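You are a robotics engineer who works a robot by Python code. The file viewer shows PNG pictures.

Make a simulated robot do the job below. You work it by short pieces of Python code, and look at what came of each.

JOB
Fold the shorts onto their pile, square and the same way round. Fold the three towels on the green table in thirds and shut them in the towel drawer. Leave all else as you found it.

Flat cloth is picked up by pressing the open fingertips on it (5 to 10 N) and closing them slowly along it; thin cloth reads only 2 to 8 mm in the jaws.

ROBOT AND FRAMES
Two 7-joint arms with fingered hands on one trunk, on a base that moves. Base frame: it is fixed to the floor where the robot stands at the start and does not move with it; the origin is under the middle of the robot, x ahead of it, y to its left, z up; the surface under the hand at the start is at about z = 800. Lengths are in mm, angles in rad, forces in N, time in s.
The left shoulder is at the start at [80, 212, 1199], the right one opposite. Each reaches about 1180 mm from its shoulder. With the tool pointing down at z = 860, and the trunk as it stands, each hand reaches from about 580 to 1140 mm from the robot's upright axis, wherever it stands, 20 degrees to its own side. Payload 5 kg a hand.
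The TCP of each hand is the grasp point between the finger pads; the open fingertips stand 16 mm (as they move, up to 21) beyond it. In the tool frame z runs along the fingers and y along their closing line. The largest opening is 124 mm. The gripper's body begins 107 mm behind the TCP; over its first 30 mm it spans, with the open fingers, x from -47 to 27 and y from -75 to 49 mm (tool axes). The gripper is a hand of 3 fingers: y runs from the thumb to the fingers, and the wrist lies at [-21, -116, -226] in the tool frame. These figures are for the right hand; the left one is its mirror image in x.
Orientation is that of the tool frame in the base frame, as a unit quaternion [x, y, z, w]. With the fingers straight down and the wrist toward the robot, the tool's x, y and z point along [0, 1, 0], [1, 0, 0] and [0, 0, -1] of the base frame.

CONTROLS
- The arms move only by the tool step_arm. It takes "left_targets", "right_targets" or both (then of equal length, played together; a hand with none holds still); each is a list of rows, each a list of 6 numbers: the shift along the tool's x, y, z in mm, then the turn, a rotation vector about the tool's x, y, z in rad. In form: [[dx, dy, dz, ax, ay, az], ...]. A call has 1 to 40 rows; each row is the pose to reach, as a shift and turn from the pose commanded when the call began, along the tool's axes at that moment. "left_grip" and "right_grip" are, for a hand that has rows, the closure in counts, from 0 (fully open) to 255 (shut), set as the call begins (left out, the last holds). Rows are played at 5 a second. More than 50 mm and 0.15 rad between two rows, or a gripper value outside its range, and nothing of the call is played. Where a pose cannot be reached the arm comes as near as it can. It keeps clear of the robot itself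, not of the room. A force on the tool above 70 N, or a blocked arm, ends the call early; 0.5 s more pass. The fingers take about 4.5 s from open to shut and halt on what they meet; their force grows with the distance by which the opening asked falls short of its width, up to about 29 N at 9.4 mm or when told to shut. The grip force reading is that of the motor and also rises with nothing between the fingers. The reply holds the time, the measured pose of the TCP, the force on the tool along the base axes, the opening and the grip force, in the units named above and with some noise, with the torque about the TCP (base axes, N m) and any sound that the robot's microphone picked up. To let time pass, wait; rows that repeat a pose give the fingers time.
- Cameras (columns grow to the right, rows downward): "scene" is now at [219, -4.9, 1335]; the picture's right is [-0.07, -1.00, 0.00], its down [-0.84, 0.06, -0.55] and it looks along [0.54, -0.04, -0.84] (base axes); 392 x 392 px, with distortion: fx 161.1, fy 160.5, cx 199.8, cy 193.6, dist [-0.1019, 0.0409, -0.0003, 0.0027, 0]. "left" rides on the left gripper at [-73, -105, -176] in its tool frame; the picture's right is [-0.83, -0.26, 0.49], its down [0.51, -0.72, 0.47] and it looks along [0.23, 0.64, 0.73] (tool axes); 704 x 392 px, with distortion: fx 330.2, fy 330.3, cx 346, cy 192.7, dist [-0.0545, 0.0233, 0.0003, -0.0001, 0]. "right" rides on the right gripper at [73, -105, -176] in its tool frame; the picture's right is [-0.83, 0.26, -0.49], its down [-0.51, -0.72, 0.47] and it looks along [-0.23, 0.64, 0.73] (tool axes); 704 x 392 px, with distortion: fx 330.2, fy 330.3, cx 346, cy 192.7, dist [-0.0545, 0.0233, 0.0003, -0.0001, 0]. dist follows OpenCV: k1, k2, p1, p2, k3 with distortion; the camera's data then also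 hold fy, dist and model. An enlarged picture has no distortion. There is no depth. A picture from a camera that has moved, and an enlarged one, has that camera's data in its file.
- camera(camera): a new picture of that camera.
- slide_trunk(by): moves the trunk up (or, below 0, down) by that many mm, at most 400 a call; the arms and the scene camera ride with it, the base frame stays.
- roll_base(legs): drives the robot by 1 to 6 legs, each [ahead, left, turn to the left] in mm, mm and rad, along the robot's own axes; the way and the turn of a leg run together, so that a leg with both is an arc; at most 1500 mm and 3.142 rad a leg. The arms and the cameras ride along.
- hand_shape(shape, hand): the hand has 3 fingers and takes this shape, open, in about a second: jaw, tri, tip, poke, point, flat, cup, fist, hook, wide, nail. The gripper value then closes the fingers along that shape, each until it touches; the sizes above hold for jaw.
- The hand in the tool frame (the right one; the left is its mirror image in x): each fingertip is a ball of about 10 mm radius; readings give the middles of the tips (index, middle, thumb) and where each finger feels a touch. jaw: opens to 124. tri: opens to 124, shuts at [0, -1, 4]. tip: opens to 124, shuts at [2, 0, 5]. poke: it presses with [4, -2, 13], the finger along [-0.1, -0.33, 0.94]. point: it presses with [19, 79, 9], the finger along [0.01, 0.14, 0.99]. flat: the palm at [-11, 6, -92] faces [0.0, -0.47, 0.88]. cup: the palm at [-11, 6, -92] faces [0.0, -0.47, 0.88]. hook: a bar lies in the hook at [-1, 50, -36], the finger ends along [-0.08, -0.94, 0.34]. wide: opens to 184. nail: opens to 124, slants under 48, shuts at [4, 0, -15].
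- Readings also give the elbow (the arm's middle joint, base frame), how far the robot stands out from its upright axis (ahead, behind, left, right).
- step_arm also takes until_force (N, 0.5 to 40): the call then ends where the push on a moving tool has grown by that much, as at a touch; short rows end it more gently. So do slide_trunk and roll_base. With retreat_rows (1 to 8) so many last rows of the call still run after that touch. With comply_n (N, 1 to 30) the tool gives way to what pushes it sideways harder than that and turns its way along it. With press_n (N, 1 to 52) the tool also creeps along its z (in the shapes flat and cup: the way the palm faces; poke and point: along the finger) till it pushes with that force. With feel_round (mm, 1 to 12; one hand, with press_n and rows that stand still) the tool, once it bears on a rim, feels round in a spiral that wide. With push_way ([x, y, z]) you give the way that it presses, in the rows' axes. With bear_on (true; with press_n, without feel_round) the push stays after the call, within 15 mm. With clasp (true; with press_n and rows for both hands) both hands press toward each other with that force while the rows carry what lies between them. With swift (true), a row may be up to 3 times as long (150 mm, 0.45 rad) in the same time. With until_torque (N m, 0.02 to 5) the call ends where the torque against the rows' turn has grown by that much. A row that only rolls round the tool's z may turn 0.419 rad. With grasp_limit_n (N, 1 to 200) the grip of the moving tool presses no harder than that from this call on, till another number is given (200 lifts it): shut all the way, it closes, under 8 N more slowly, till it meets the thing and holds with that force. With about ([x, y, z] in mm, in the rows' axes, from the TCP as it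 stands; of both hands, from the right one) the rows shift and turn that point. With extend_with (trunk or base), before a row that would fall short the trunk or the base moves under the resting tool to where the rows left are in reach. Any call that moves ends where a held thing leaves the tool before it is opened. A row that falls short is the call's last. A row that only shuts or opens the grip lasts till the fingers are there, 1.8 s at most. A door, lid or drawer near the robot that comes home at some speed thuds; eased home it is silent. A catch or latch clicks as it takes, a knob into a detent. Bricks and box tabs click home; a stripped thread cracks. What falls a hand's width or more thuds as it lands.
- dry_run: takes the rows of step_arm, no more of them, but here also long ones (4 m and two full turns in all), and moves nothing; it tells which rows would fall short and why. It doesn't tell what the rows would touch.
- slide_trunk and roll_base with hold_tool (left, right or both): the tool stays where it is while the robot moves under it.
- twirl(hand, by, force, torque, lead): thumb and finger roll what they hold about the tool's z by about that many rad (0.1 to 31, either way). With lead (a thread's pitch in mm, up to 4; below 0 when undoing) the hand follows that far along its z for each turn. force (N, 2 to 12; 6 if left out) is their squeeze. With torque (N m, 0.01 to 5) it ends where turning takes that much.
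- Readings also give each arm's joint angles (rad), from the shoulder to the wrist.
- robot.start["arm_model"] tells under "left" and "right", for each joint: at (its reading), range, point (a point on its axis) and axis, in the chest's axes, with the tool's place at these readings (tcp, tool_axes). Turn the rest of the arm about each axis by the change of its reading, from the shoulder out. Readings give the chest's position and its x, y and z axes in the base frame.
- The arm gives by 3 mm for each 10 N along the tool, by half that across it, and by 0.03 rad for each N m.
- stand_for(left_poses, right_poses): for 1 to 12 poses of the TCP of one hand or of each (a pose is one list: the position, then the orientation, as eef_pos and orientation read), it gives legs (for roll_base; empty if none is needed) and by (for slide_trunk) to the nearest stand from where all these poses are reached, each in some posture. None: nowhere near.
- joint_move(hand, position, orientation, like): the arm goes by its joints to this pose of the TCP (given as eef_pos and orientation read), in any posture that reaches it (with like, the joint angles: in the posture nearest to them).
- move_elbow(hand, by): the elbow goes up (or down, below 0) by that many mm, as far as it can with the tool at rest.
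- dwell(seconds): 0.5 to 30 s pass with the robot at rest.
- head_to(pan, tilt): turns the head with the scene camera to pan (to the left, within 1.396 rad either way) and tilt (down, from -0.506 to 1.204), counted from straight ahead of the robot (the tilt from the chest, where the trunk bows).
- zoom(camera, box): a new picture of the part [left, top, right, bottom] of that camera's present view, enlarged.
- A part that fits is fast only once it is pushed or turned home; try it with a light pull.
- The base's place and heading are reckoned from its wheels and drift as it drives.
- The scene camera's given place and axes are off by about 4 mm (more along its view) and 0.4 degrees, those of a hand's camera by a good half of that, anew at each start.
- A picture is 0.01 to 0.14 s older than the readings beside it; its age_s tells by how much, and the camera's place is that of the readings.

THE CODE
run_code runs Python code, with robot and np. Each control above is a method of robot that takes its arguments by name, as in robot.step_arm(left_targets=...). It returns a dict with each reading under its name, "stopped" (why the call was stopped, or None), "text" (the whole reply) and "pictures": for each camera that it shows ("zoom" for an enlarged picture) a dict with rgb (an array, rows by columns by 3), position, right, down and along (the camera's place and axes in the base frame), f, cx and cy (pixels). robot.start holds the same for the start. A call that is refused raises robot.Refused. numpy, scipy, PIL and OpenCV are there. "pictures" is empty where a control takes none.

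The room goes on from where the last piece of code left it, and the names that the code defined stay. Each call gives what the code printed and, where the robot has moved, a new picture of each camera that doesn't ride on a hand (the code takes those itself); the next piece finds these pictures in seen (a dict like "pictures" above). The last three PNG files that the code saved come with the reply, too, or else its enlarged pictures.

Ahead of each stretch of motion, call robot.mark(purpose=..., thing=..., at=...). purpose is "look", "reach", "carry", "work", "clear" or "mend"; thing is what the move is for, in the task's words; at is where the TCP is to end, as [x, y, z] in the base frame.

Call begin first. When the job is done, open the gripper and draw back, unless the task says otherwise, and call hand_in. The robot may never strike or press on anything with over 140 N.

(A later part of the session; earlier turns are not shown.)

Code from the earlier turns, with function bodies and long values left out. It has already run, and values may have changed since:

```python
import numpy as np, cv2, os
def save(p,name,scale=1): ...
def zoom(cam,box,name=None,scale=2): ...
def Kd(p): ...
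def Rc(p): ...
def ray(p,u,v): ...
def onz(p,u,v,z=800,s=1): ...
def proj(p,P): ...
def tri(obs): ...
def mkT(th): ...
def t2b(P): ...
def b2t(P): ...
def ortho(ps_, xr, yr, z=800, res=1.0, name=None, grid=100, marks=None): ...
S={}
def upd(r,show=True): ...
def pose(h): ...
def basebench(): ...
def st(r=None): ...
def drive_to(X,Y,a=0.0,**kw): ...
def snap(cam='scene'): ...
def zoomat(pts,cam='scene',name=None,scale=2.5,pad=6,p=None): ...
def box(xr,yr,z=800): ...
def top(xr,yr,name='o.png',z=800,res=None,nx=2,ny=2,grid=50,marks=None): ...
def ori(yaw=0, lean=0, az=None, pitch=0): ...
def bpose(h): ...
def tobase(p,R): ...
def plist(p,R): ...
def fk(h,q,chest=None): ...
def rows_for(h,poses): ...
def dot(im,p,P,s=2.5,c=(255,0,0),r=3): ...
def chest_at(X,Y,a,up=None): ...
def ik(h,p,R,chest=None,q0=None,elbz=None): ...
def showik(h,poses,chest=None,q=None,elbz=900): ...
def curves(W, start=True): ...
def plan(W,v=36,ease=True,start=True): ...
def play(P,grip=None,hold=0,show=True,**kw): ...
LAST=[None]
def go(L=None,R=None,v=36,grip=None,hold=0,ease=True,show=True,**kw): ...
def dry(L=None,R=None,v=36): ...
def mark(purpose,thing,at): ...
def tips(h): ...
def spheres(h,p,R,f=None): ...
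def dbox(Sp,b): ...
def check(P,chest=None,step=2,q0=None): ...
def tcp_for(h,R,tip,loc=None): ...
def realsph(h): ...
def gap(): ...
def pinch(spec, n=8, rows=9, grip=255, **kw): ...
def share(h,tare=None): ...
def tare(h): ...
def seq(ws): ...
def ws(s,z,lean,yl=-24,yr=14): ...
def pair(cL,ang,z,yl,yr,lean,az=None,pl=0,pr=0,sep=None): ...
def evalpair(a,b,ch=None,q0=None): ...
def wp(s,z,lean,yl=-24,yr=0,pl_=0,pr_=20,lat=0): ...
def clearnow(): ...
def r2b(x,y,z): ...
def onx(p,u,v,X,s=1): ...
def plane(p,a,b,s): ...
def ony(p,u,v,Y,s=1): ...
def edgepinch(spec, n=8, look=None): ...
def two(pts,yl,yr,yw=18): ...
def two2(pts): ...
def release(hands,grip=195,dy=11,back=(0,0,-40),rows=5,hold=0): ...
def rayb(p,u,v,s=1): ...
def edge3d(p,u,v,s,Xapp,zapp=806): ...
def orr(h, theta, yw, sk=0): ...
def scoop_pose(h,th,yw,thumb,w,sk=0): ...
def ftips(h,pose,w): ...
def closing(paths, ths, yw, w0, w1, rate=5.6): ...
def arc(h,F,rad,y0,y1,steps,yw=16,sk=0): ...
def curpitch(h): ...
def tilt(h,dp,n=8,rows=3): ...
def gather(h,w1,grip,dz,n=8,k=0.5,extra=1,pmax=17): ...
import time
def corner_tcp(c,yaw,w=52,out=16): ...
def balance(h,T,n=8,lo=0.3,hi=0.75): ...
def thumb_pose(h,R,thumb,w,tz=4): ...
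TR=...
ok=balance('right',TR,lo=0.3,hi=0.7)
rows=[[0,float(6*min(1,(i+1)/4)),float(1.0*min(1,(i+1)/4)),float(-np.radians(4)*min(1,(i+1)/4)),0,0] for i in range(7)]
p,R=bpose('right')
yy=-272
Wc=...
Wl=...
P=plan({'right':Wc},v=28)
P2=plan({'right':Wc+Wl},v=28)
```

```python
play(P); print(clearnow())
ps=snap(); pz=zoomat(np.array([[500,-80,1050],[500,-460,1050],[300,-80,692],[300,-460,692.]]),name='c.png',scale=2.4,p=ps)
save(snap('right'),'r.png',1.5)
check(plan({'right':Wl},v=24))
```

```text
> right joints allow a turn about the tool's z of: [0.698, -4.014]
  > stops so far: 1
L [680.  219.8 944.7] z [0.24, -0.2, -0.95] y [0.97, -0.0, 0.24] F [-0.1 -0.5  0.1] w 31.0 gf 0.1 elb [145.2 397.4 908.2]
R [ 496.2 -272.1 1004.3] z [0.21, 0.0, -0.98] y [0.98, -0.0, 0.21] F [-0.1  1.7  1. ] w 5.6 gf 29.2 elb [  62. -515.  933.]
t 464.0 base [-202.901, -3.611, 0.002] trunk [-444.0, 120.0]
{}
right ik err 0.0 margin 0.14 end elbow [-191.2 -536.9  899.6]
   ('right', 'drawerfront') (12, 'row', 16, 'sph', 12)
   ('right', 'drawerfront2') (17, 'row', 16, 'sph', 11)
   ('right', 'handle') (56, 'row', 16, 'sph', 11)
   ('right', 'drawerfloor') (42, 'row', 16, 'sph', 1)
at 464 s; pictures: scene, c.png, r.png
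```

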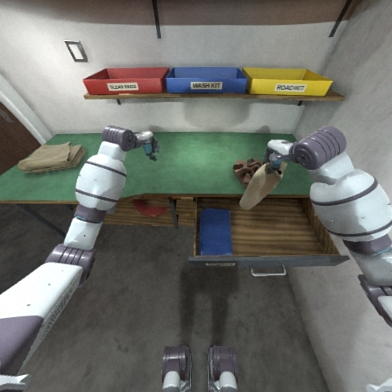

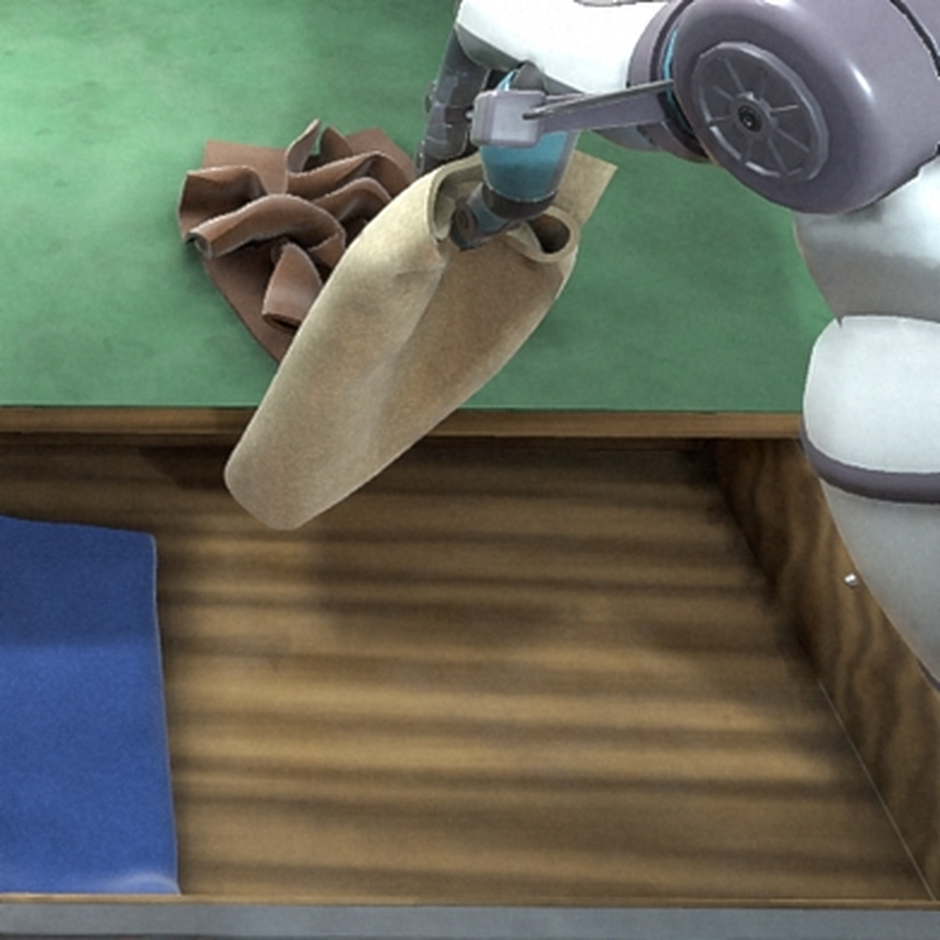

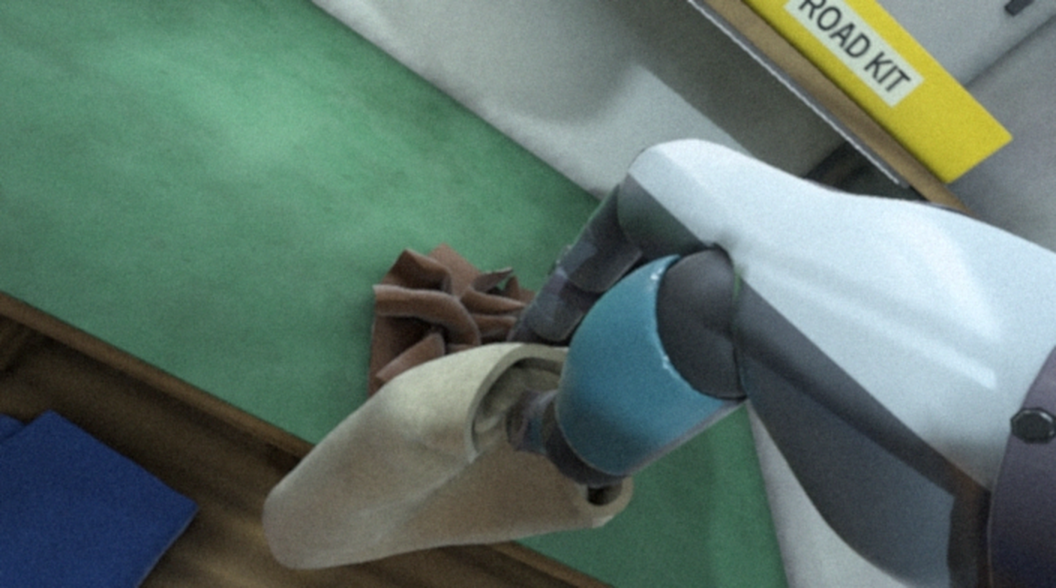

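```python
time.sleep(2.5)
ps=snap(); pz=zoomat(np.array([[500,-150,1050],[500,-400,1050],[420,-150,720],[420,-400,720.]]),name='c.png',scale=2.4,p=ps)
pr=snap('right'); z1=zoom('right',[150,200,460,392],'a.png',1.7)
pl=snap('left'); save(pl,'l.png',1.3)
```

```text
at 464 s; pictures: c.png, a.png, l.png
```

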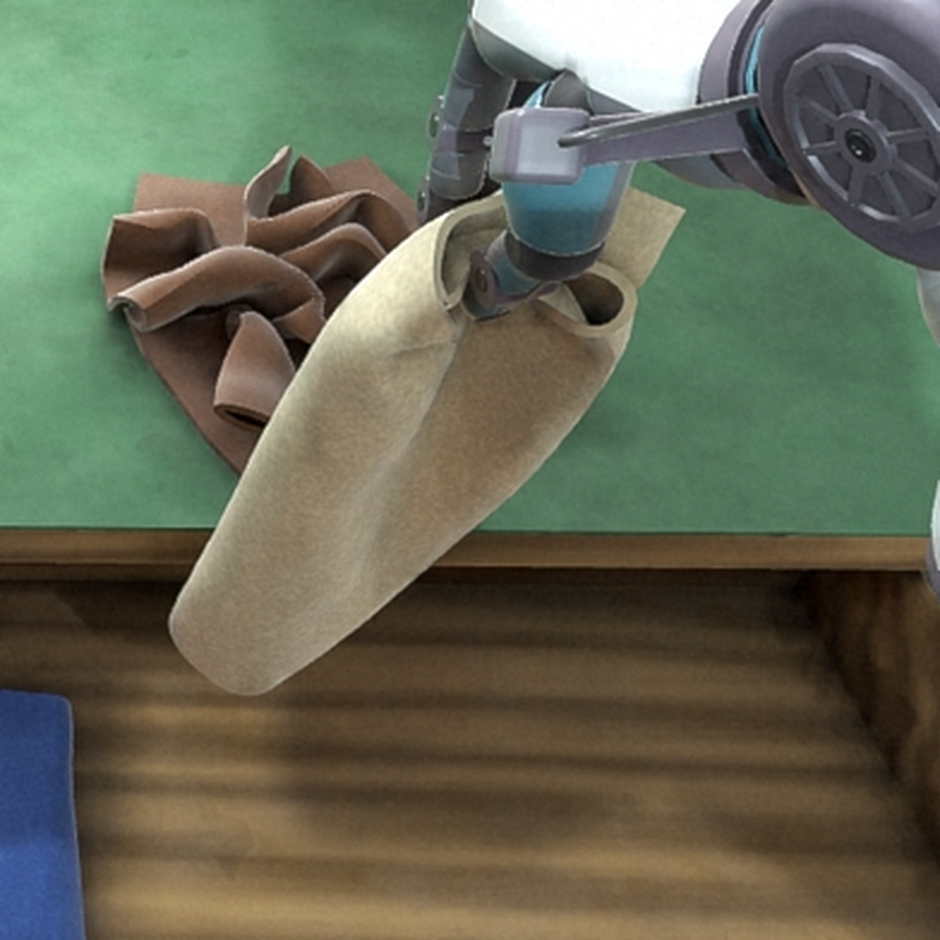

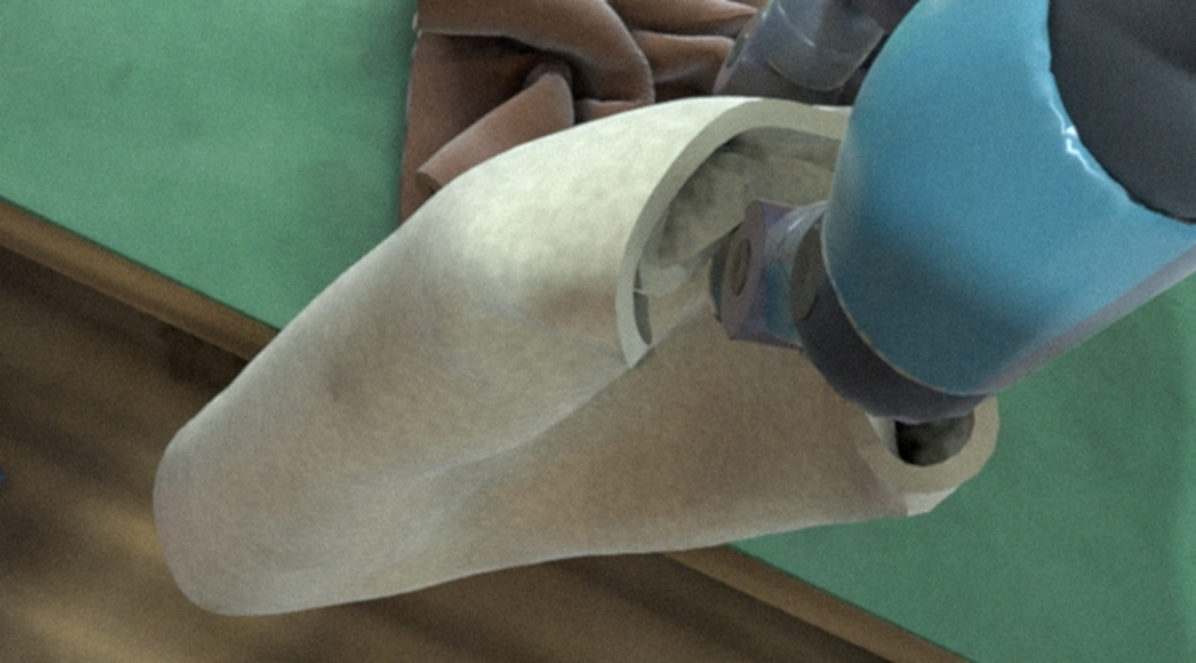

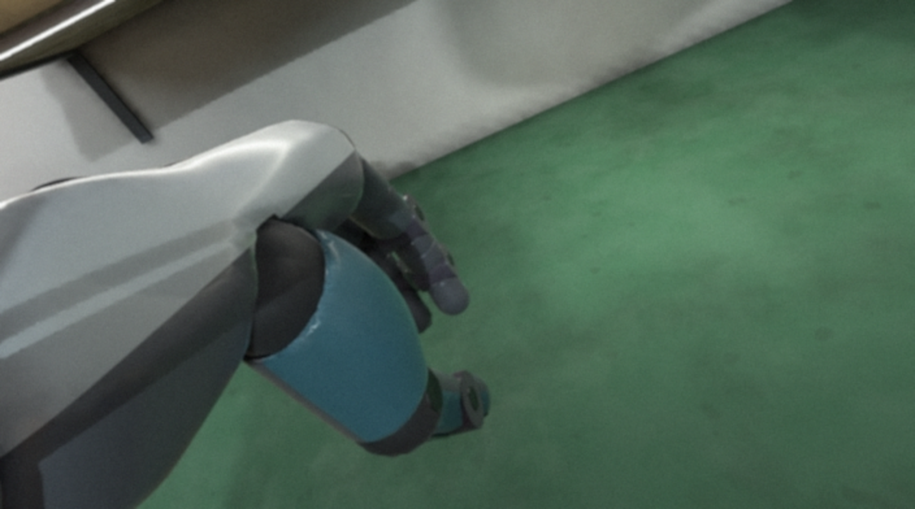

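```python
for z in (750,770):
    print(z,'scene',[np.round(b2t(onz(pz,u,v,z,2.4))[:2]).tolist() for u,v in [(215,530),(169,625),(195,672),(245,695),(280,683),(350,632),(430,570),(500,508),(560,445)]])
    print(z,'right',[np.round(b2t(onz(z1,u,v,z,1.7))[:2]).tolist() for u,v in [(270,340),(160,460),(160,550),(215,610),(300,610),(430,588),(580,555),(700,548)]])
ortho([ps,pz],(400,700),(-460,-120),z=760,res=0.4,name='o.png',grid=25); ortho([pr,z1],(400,700),(-460,-120),z=760,res=0.4,name='b.png',grid=25);
```

```text
750 scene [[577.0, -240.0], [514.0, -206.0], [485.0, -214.0], [471.0, -235.0], [478.0, -254.0], [509.0, -295.0], [549.0, -346.0], [592.0, -394.0], [638.0, -441.0]]
750 right [[563.0, -218.0], [513.0, -206.0], [489.0, -220.0], [480.0, -243.0], [489.0, -267.0], [509.0, -305.0], [539.0, -355.0], [560.0, -404.0]]
770 scene [[559.0, -233.0], [498.0, -200.0], [470.0, -207.0], [457.0, -228.0], [464.0, -246.0], [494.0, -286.0], [533.0, -335.0], [574.0, -382.0], [619.0, -427.0]]
770 right [[553.0, -217.0], [505.0, -206.0], [483.0, -219.0], [474.0, -241.0], [482.0, -264.0], [501.0, -300.0], [530.0, -347.0], [550.0, -393.0]]
at 464 s; pictures: o.png, b.png
```

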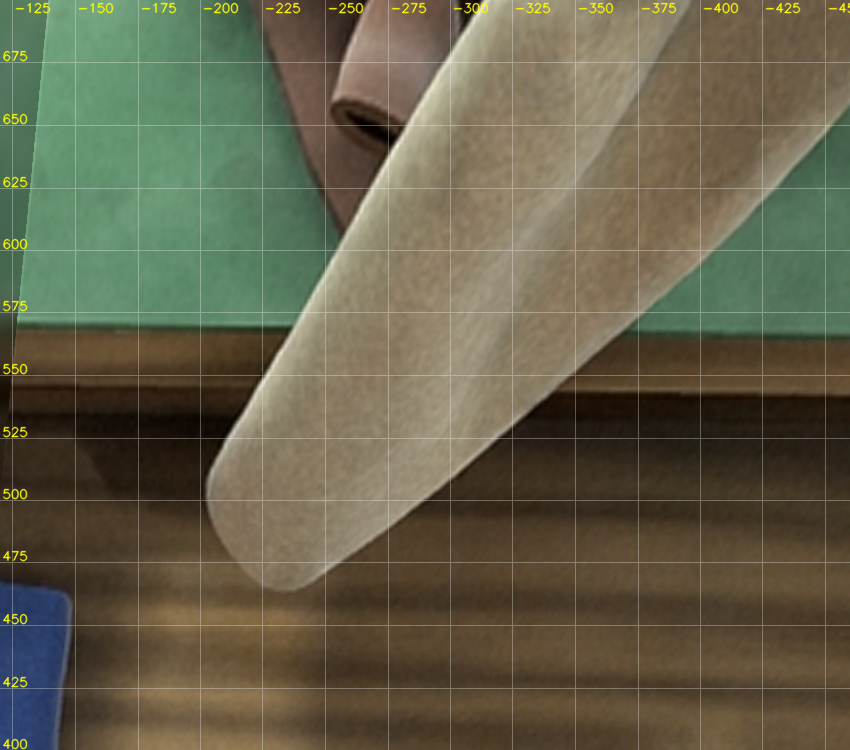

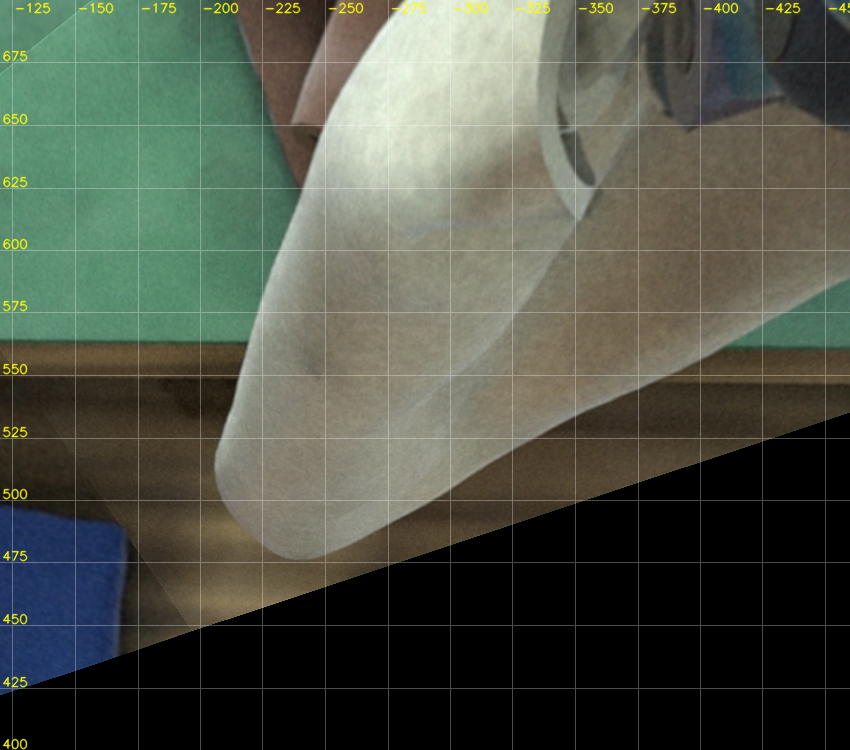

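```python
Wl=[(np.array([x,y,z],float),ori(0,pitch=p)) for x,y,z,p in [(532,-282,975,14),(536,-284,938,15),(472,-282,910,15),(412,-278,868,13),(360,-275,822,10),(323,-273,780,7),(304,-272,750,4)]]
P=plan({'right':Wl},v=22); check(P)
if dry(R=Wl,v=22): play(P)
print(clearnow())
ps=snap(); pz=zoomat(box((220,560),(-440,-120),700),name='c.png',scale=2.4,p=ps)
pr=snap('right'); save(pr,'r.png',1.6)
```

```text
right ik err 0.0 margin 0.15 end elbow [-192.6 -534.1  897.3]
   ('right', 'drawerfront') (12, 'row', 18, 'sph', 12)
   ('right', 'drawerfront2') (17, 'row', 18, 'sph', 11)
   ('right', 'handle') (56, 'row', 18, 'sph', 11)
   ('right', 'drawerfloor') (42, 'row', 18, 'sph', 1)
dry 19 rows: every row is in reach
  > right joints allow a turn about the tool's z of: [2.094, -4.363]
  > stops so far: 1
L [680.1 219.9 944.6] z [0.24, -0.2, -0.95] y [0.97, -0.0, 0.24] F [-0.3  0.1  0.2] w 31.0 gf 0.1 elb [145.2 397.5 909.1]
R [ 304.3 -270.7  749.8] z [0.07, 0.0, -1.0] y [1.0, 0.0, 0.07] F [-0.1  1.7  1.6] w 5.0 gf 29.3 elb [-192.7 -533.1  897.1]
t 468.5 base [-202.901, -3.611, 0.002] trunk [-444.0, 120.0]
{'r-rwall': (127, 20), 'r-drawerfront': (12, 12), 'r-handle': (56, 11), 'r-drawerfloor': (42, 1), 'r-drawerfront2': (17, 11)}
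at 469 s; pictures: scene, c.png, r.png
```

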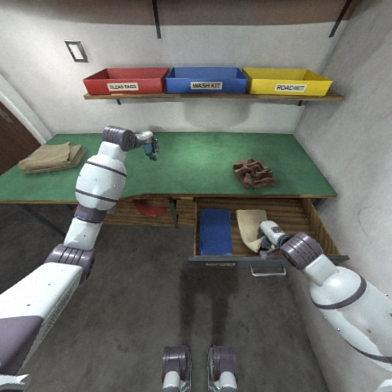

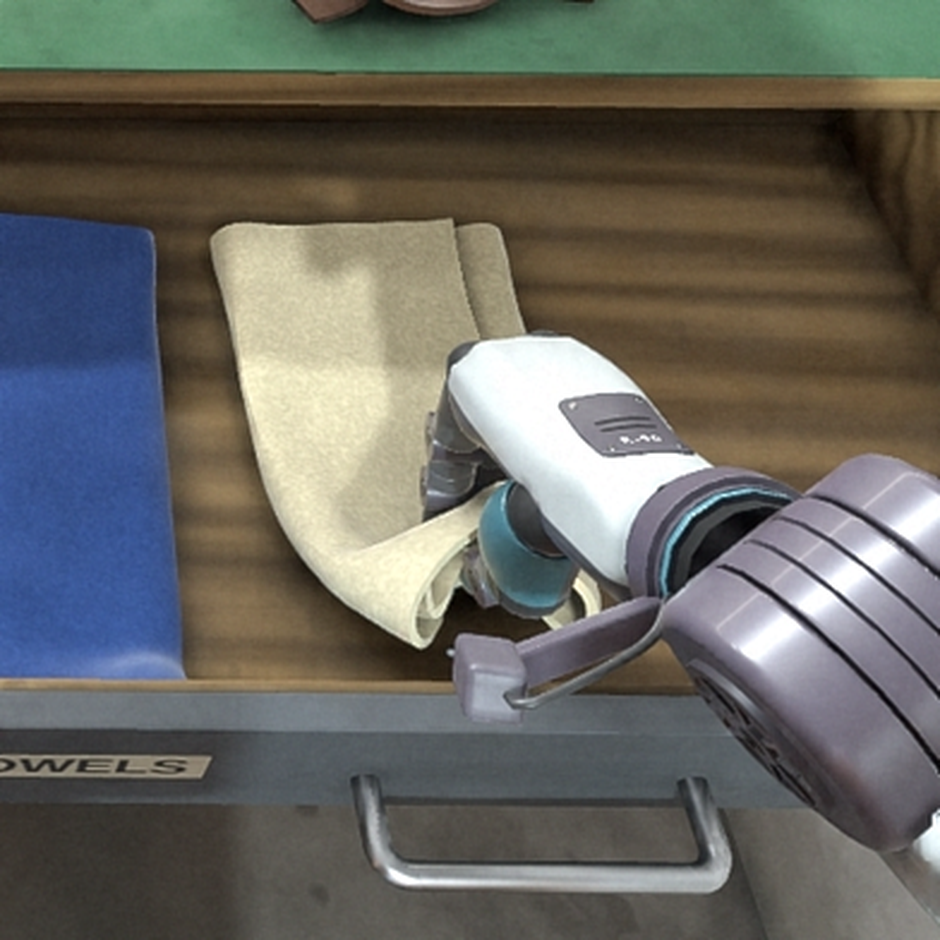

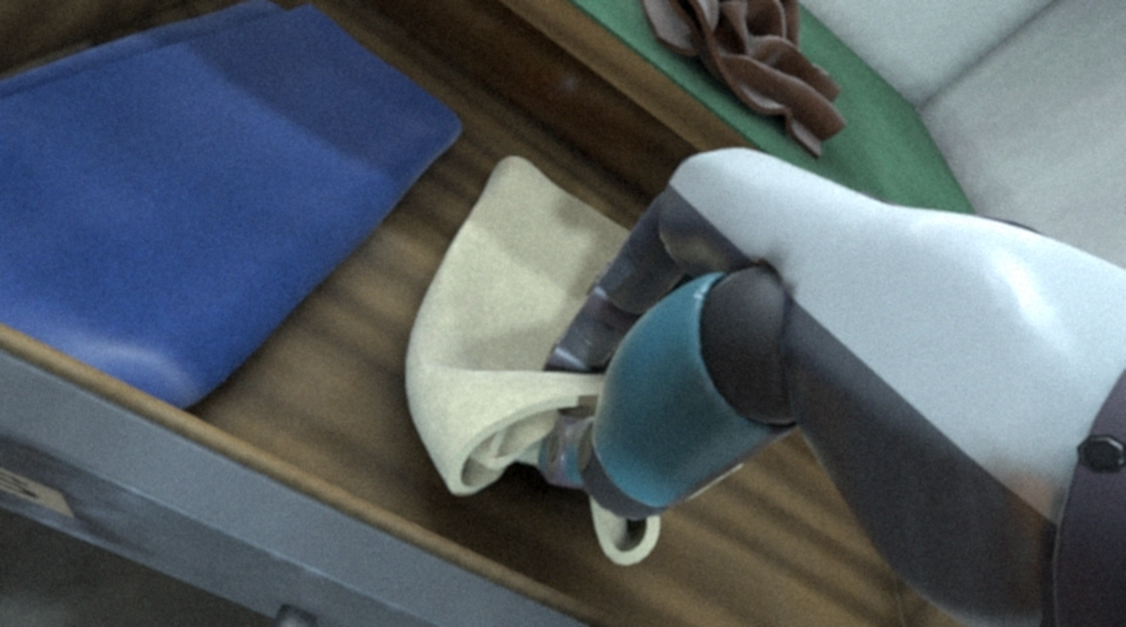

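```python
mark('clear','folded cream towel',[480,-400,900])
release(['right'],grip=188,dy=14,rows=5)
W={'right':[(np.array([311,-271,778.]),ori(0,pitch=4)),(np.array([296,-273,808.]),ori(0,pitch=3)),(np.array([370,-335,872.]),ori(3,pitch=3)),(np.array([490,-395,890.]),ori(10,pitch=3))]}
P=plan(W,v=28); check(P)
if dry(R=W['right'],v=28): play(P)
print(clearnow())
T=top((200,600),(-420,40),'o.png',z=705,nx=2,ny=2)
T=top((520,860),(-440,-150),'b.png',z=805,nx=2,ny=2,grid=25)
save(snap('right'),'r.png',1.6)
```

```text
right ik err 0.1 margin 0.07 end elbow [ -24.7 -584.   965.6]
   ('right', 'drawerfront') (30, 'row', 0, 'sph', 12)
   ('right', 'drawerfloor') (57, 'row', 0, 'sph', 1)
   ('right', 'drawerfront2') (30, 'row', 0, 'sph', 11)
dry 13 rows: every row is in reach
  > right joints allow a turn about the tool's z of: [1.222, -3.491]
  > stops so far: 1
L [680.  219.8 944.7] z [0.24, -0.2, -0.95] y [0.97, -0.0, 0.24] F [ 0.2 -0.1  0.6] w 31.0 gf 0.0 elb [145.  397.4 907.8]
R [ 489.4 -395.4  890.1] z [0.05, 0.01, -1.0] y [0.98, 0.17, 0.05] F [-0.3  2.   1. ] w 35.0 gf 0.2 elb [ -24.7 -589.1  971.9]
t 473.6 base [-202.901, -3.611, 0.0] trunk [-444.0, 120.0]
{'r-rwall': (71, 20), 'r-table': (100, 3)}
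at 474 s; pictures: scene, o.png, b.png, r.png
```

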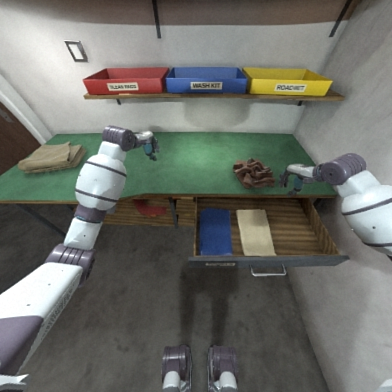

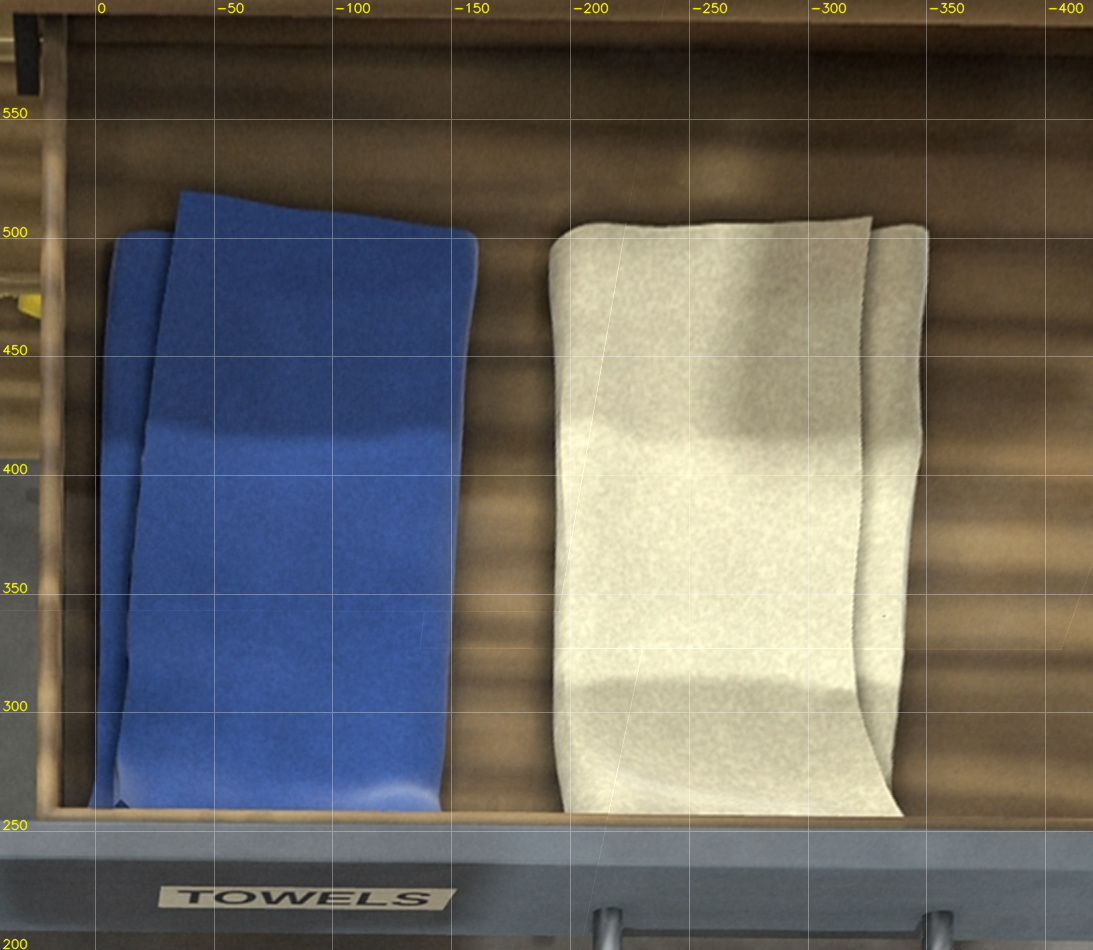

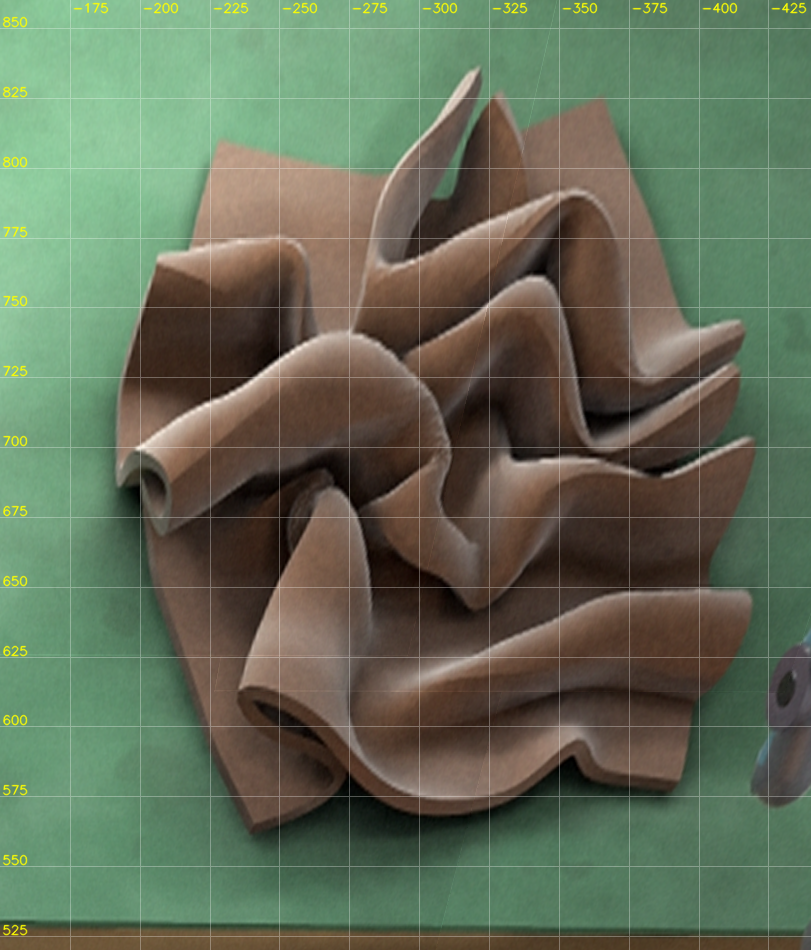

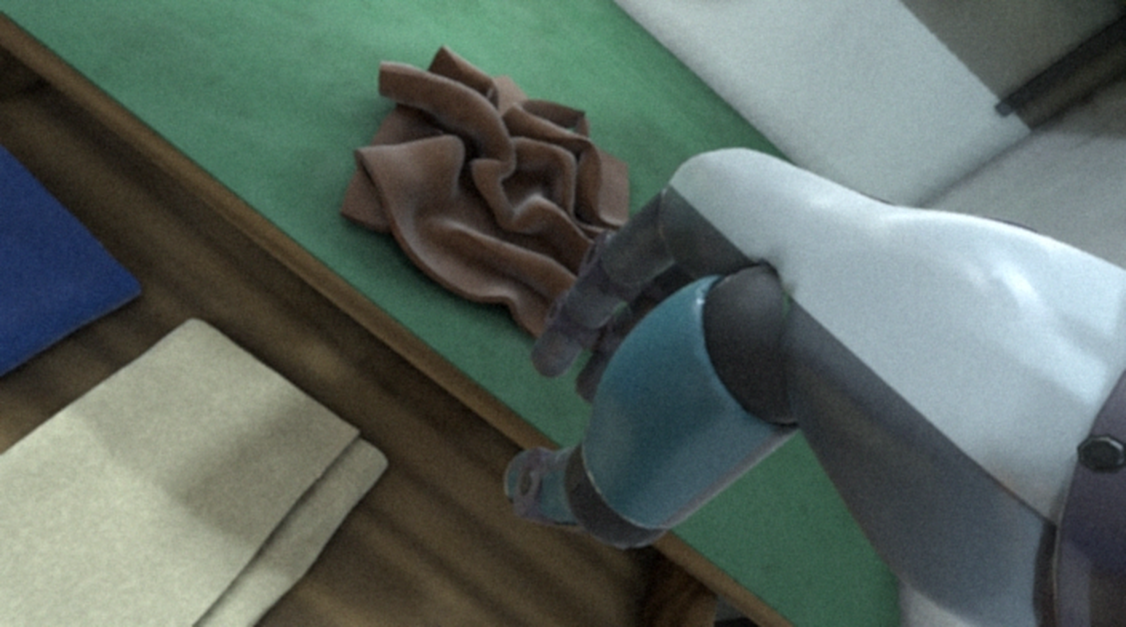

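```python
def finger_pose(R,f,w,fz=5.5):
    return (np.array(f,float)-R.apply([0,w/2+10,fz]),R)
RR=orr('right',40,0); wB=102
W={'right':[finger_pose(orr('right',25,0),(580,-385,872),wB),finger_pose(RR,(607,-372,852),wB)],
   'left':[(np.array([620,80,950.]),ori(-10,pitch=22)),(np.array([560,-60,940.]),ori(-22,pitch=28))]}
P=plan(W,v=26); print(len(P['right'])); check(P)
W2={'right':W['right']+[finger_pose(RR,(607,-372,819),wB),finger_pose(RR,(540,-372,819),wB),finger_pose(orr('right',47,0),(530,-372,821),0),(np.array([545,-440,850.]),ori(15,pitch=35))]}
check(plan(W2,v=26))
for w_ in W2['right'][:4]: print(np.round(w_[0]),ftips('right',w_,wB).tolist())
```

```text
13
right ik err 0.0 margin 0.49 end elbow [-108.4 -453.5  835.1]
left ik err 0.0 margin 0.52 end elbow [110.6 302.8 847.9]
   ('right', 'table') (1, 'row', 12, 'sph', 11)
   ('right', 'drawerfront') (27, 'row', 12, 'sph', 18)
   ('right', 'drawerfront2') (51, 'row', 12, 'sph', 18)
   arms apart 243
right ik err 0.0 margin 0.49 end elbow [ -88.5 -637.3 1029.4]
   ('right', 'table') (3, 'row', 8, 'sph', 11)
   ('right', 'drawerfront') (12, 'row', 10, 'sph', 18)
   ('right', 'drawerfront2') (37, 'row', 10, 'sph', 18)
   ('right', 'rwall') (23, 'row', 19, 'sph', 20)
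[ 522. -385.  851.] [[580.0, -376.0, 872.0], [580.0, -401.0, 872.0], [469.0, -385.0, 822.0]]
[ 557. -372.  817.] [[607.0, -363.0, 852.0], [607.0, -388.0, 852.0], [513.0, -372.0, 775.0]]
[ 557. -372.  784.] [[607.0, -363.0, 819.0], [607.0, -388.0, 819.0], [513.0, -372.0, 742.0]]
[ 490. -372.  784.] [[540.0, -363.0, 819.0], [540.0, -388.0, 819.0], [446.0, -372.0, 742.0]]
at 474 s; pictures: none, as the robot has not moved
```

```python
mark('reach','brown towel corner',[557,-372,784])
if dry(W['left'],W['right'],v=26): play(P,grip={'right':42})
print(clearnow()); print(tips('right'))
pl=snap('left'); pr=snap('right'); save(pl,'l.png',1.6); save(pr,'r.png',1.6)
T=top((500,700),(-440,-180),'b.png',z=806,nx=1,ny=2,grid=25,marks=tips('right'))
```

```text
dry 13 rows: every row is in reach
  > left joints allow a turn about the tool's z of: [4.189, -1.92]
  > right joints allow a turn about the tool's z of: [4.014, -0.698]
  > stops so far: 1
L [559.9 -60.2 939.7] z [0.44, -0.17, -0.88] y [0.82, -0.33, 0.47] F [-0.2 -0.   0.1] w 31.0 gf 0.1 elb [109.6 300.6 847.1]
R [ 557.2 -372.   817. ] z [0.64, 0.01, -0.76] y [0.76, 0.0, 0.64] F [-0.3  0.9  0.6] w 102.9 gf 0.1 elb [-108.5 -459.3  838.9]
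t 476.7 base [-202.901, -3.611, 0.002] trunk [-444.0, 120.0]
{'l-table': (124, 11), 'r-table': (0, 11), 'r-drawerfront': (28, 18), 'r-handle': (86, 18), 'r-drawerR': (121, 18), 'r-drawerfloor': (103, 11), 'r-drawerfront2': (52, 18)}
[[ 607.1 -363.5  853.7]
 [ 606.8 -387.7  853.1]
 [ 510.9 -372.4  772.8]]
at 477 s; pictures: scene, l.png, r.png, b.png
```

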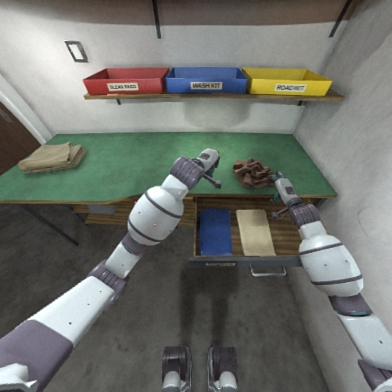

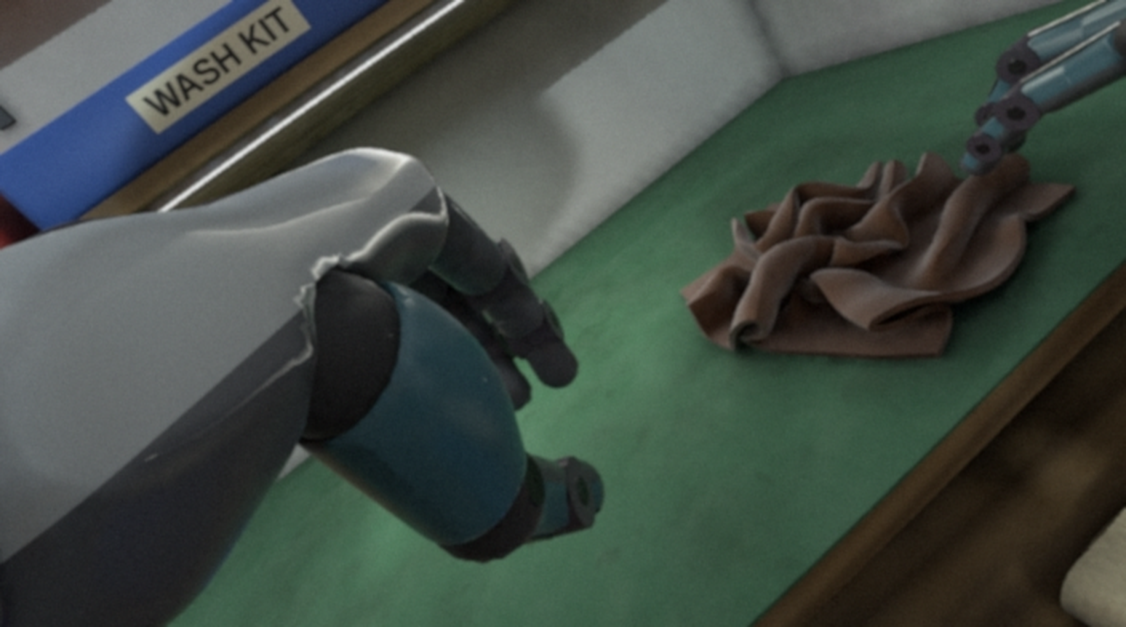

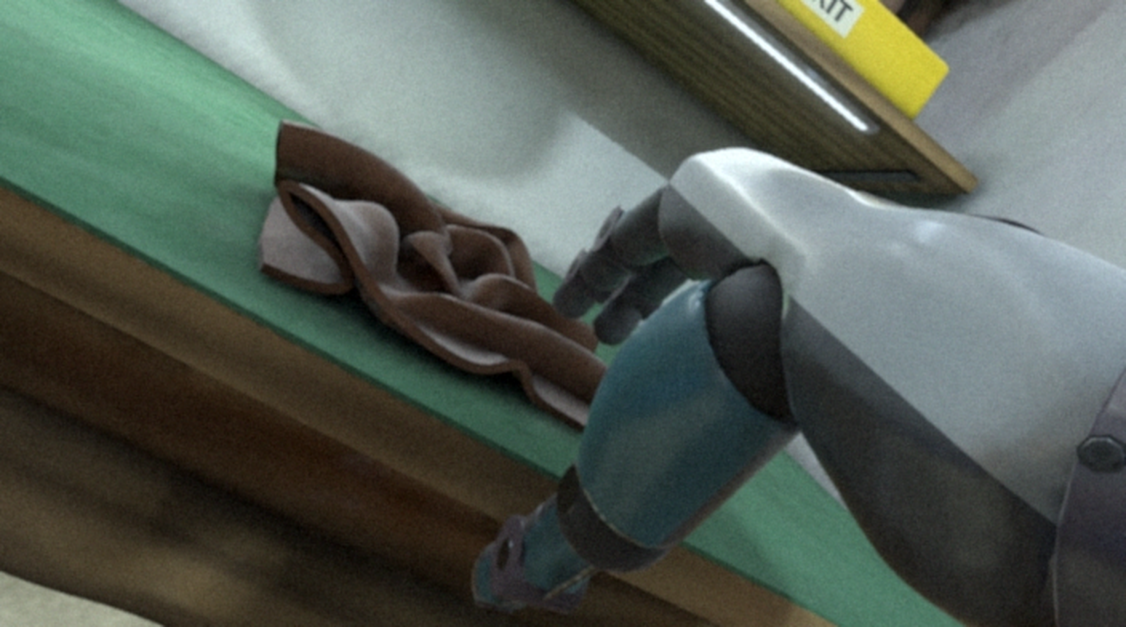

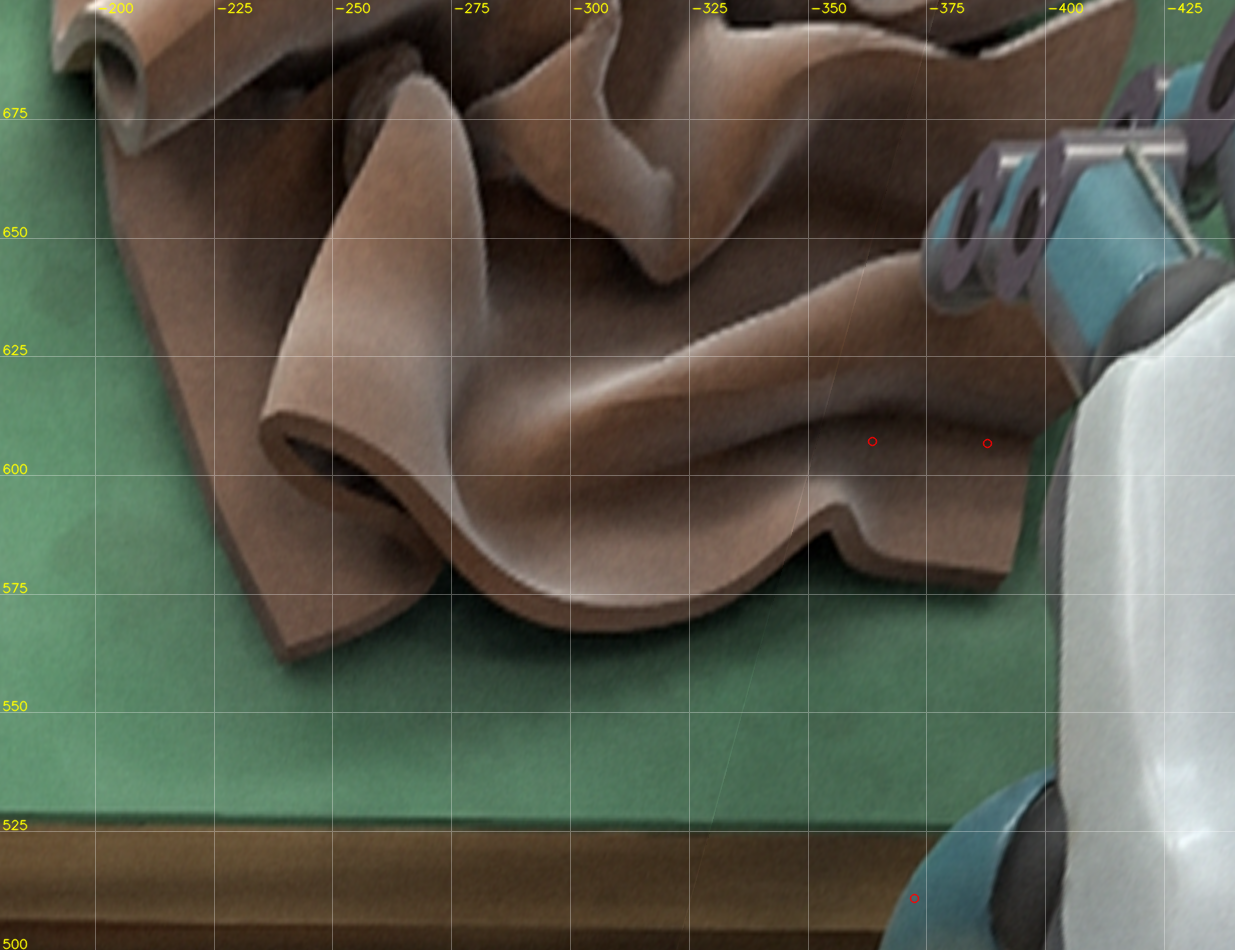

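```python
for n,(a,b) in {'left corner':((940,352),(262,266)),'tent':((1021,213),(522,362)),'pleat tip':((868,328),(283,184))}.items():
    X,e=tri([(pl,*a,1.6),(pr,*b,1.6)]); print(n,b2t(X),e)
print('right corner (left cam)',[np.round(b2t(onz(pl,1073,186,z,1.6))).tolist() for z in (806,810)])
print('table edge right cam',[np.round(b2t(onz(pr,u,v,z,1.6))).tolist() for z in (803,806) for u,v in [(300,346),(550,474)]])
print('table edge left cam',[np.round(b2t(onz(pl,u,v,z,1.6))).tolist() for z in (803,806) for u,v in [(900,481),(1120,268)]])
z1=zoomat(box((570,640),(-410,-340),815),cam='left',name='a.png',scale=1.4,p=pl)
ortho([pl,z1],(520,680),(-440,-300),z=809,res=0.18,name='o.png',grid=25,marks=tips('right'));
```

```text
left corner [ 564.3 -246.2  811.1] [0.7, 0.7]
tent [ 582.8 -353.6  824.4] [1.4, 1.4]
pleat tip [ 589.4 -230.9  835.5] [0.4, 0.4]
right corner (left cam) [[589.0, -410.0, 806.0], [586.0, -404.0, 810.0]]
table edge right cam [[536.0, -275.0, 803.0], [539.0, -375.0, 803.0], [530.0, -276.0, 806.0], [532.0, -372.0, 806.0]]
table edge left cam [[535.0, -171.0, 803.0], [534.0, -339.0, 803.0], [533.0, -169.0, 806.0], [532.0, -336.0, 806.0]]
at 477 s; pictures: a.png, o.png
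```

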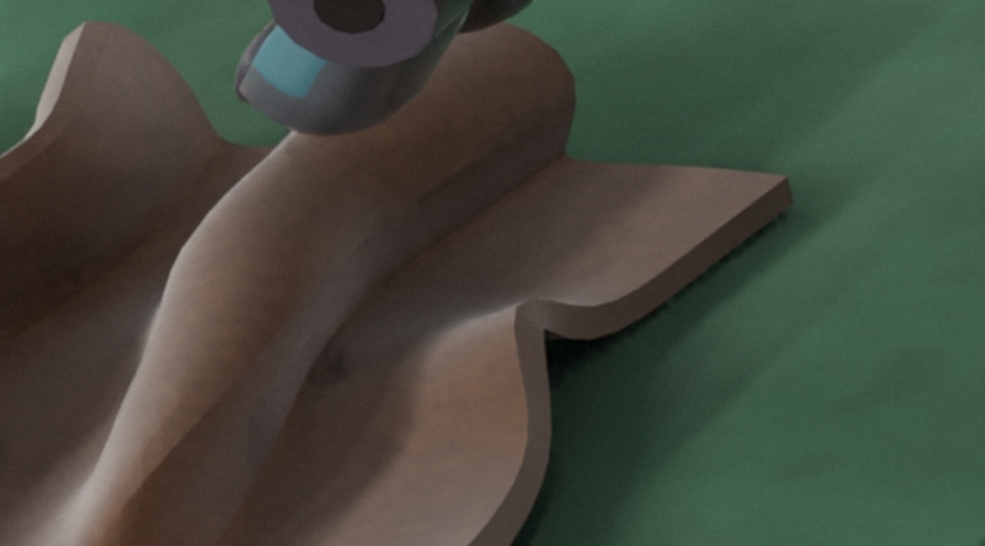

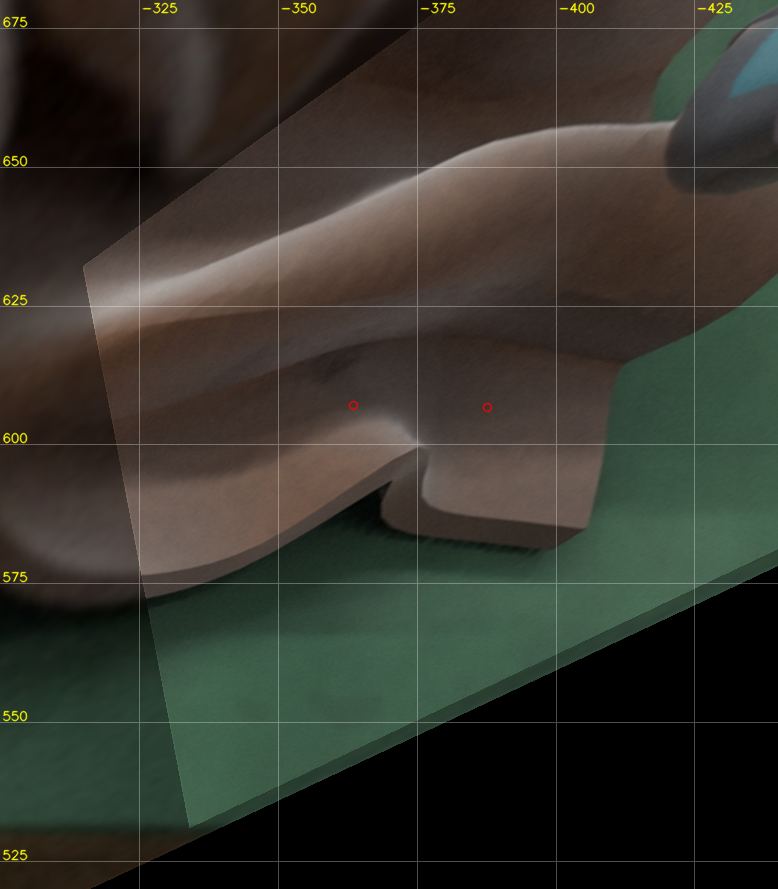

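```python
def slide(h,d,n=3,rows=5,settle=0):
    p,R=bpose(h); v=R.inv().apply(np.array(d,float)); pw=R.inv().apply([0,0,-1.])
    rws=[[*map(float,v*min(1,(i+1)/rows)),0,0,0] for i in range(rows+settle)]
    r=robot.step_arm(**{h+'_targets':rws},press_n=n,push_way=[float(x) for x in pw]); upd(r); LAST[0]=r; return r
go(R=[finger_pose(RR,(601,-376,836),wB),finger_pose(RR,(602.5,-377,824),wB)],v=12,show=False)
slide('right',[0,0,0],3,5); print(tips('right'))
z1=zoomat(box((560,640),(-420,-340),815),cam='left',name='a.png',scale=1.4)
if not LAST[0]['stopped'] and S['right_wrist_force'][2]>1.5:
    mark('work','brown towel corner',[485,-377,784])
    slide('right',[-70,0,0],3,8); print(tips('right')); print(clearnow())
pl=snap('left'); save(pl,'l.png',1.6); pr=snap('right'); save(pr,'r.png',1.6)
```

```text
> right joints allow a turn about the tool's z of: [4.189, -0.873]
  > stops so far: 1
L [559.6 -59.9 940.1] z [0.44, -0.17, -0.88] y [0.82, -0.33, 0.47] F [-0.3 -0.1  0.7] w 31.0 gf 0.1 elb [108.7 301.1 847. ]
R [ 552.3 -376.3  784.7] z [0.64, 0.0, -0.77] y [0.77, -0.01, 0.64] F [-0.2  1.2  0.6] w 102.9 gf 0.1 elb [-118.8 -448.1  831.8]
t 479.1 base [-202.901, -3.611, 0.002] trunk [-444.0, 120.0]
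[[ 602.4 -368.3  821.4]
 [ 601.9 -392.5  820.7]
 [ 506.1 -376.2  740.6]]
at 479 s; pictures: scene, a.png, l.png, r.png
```

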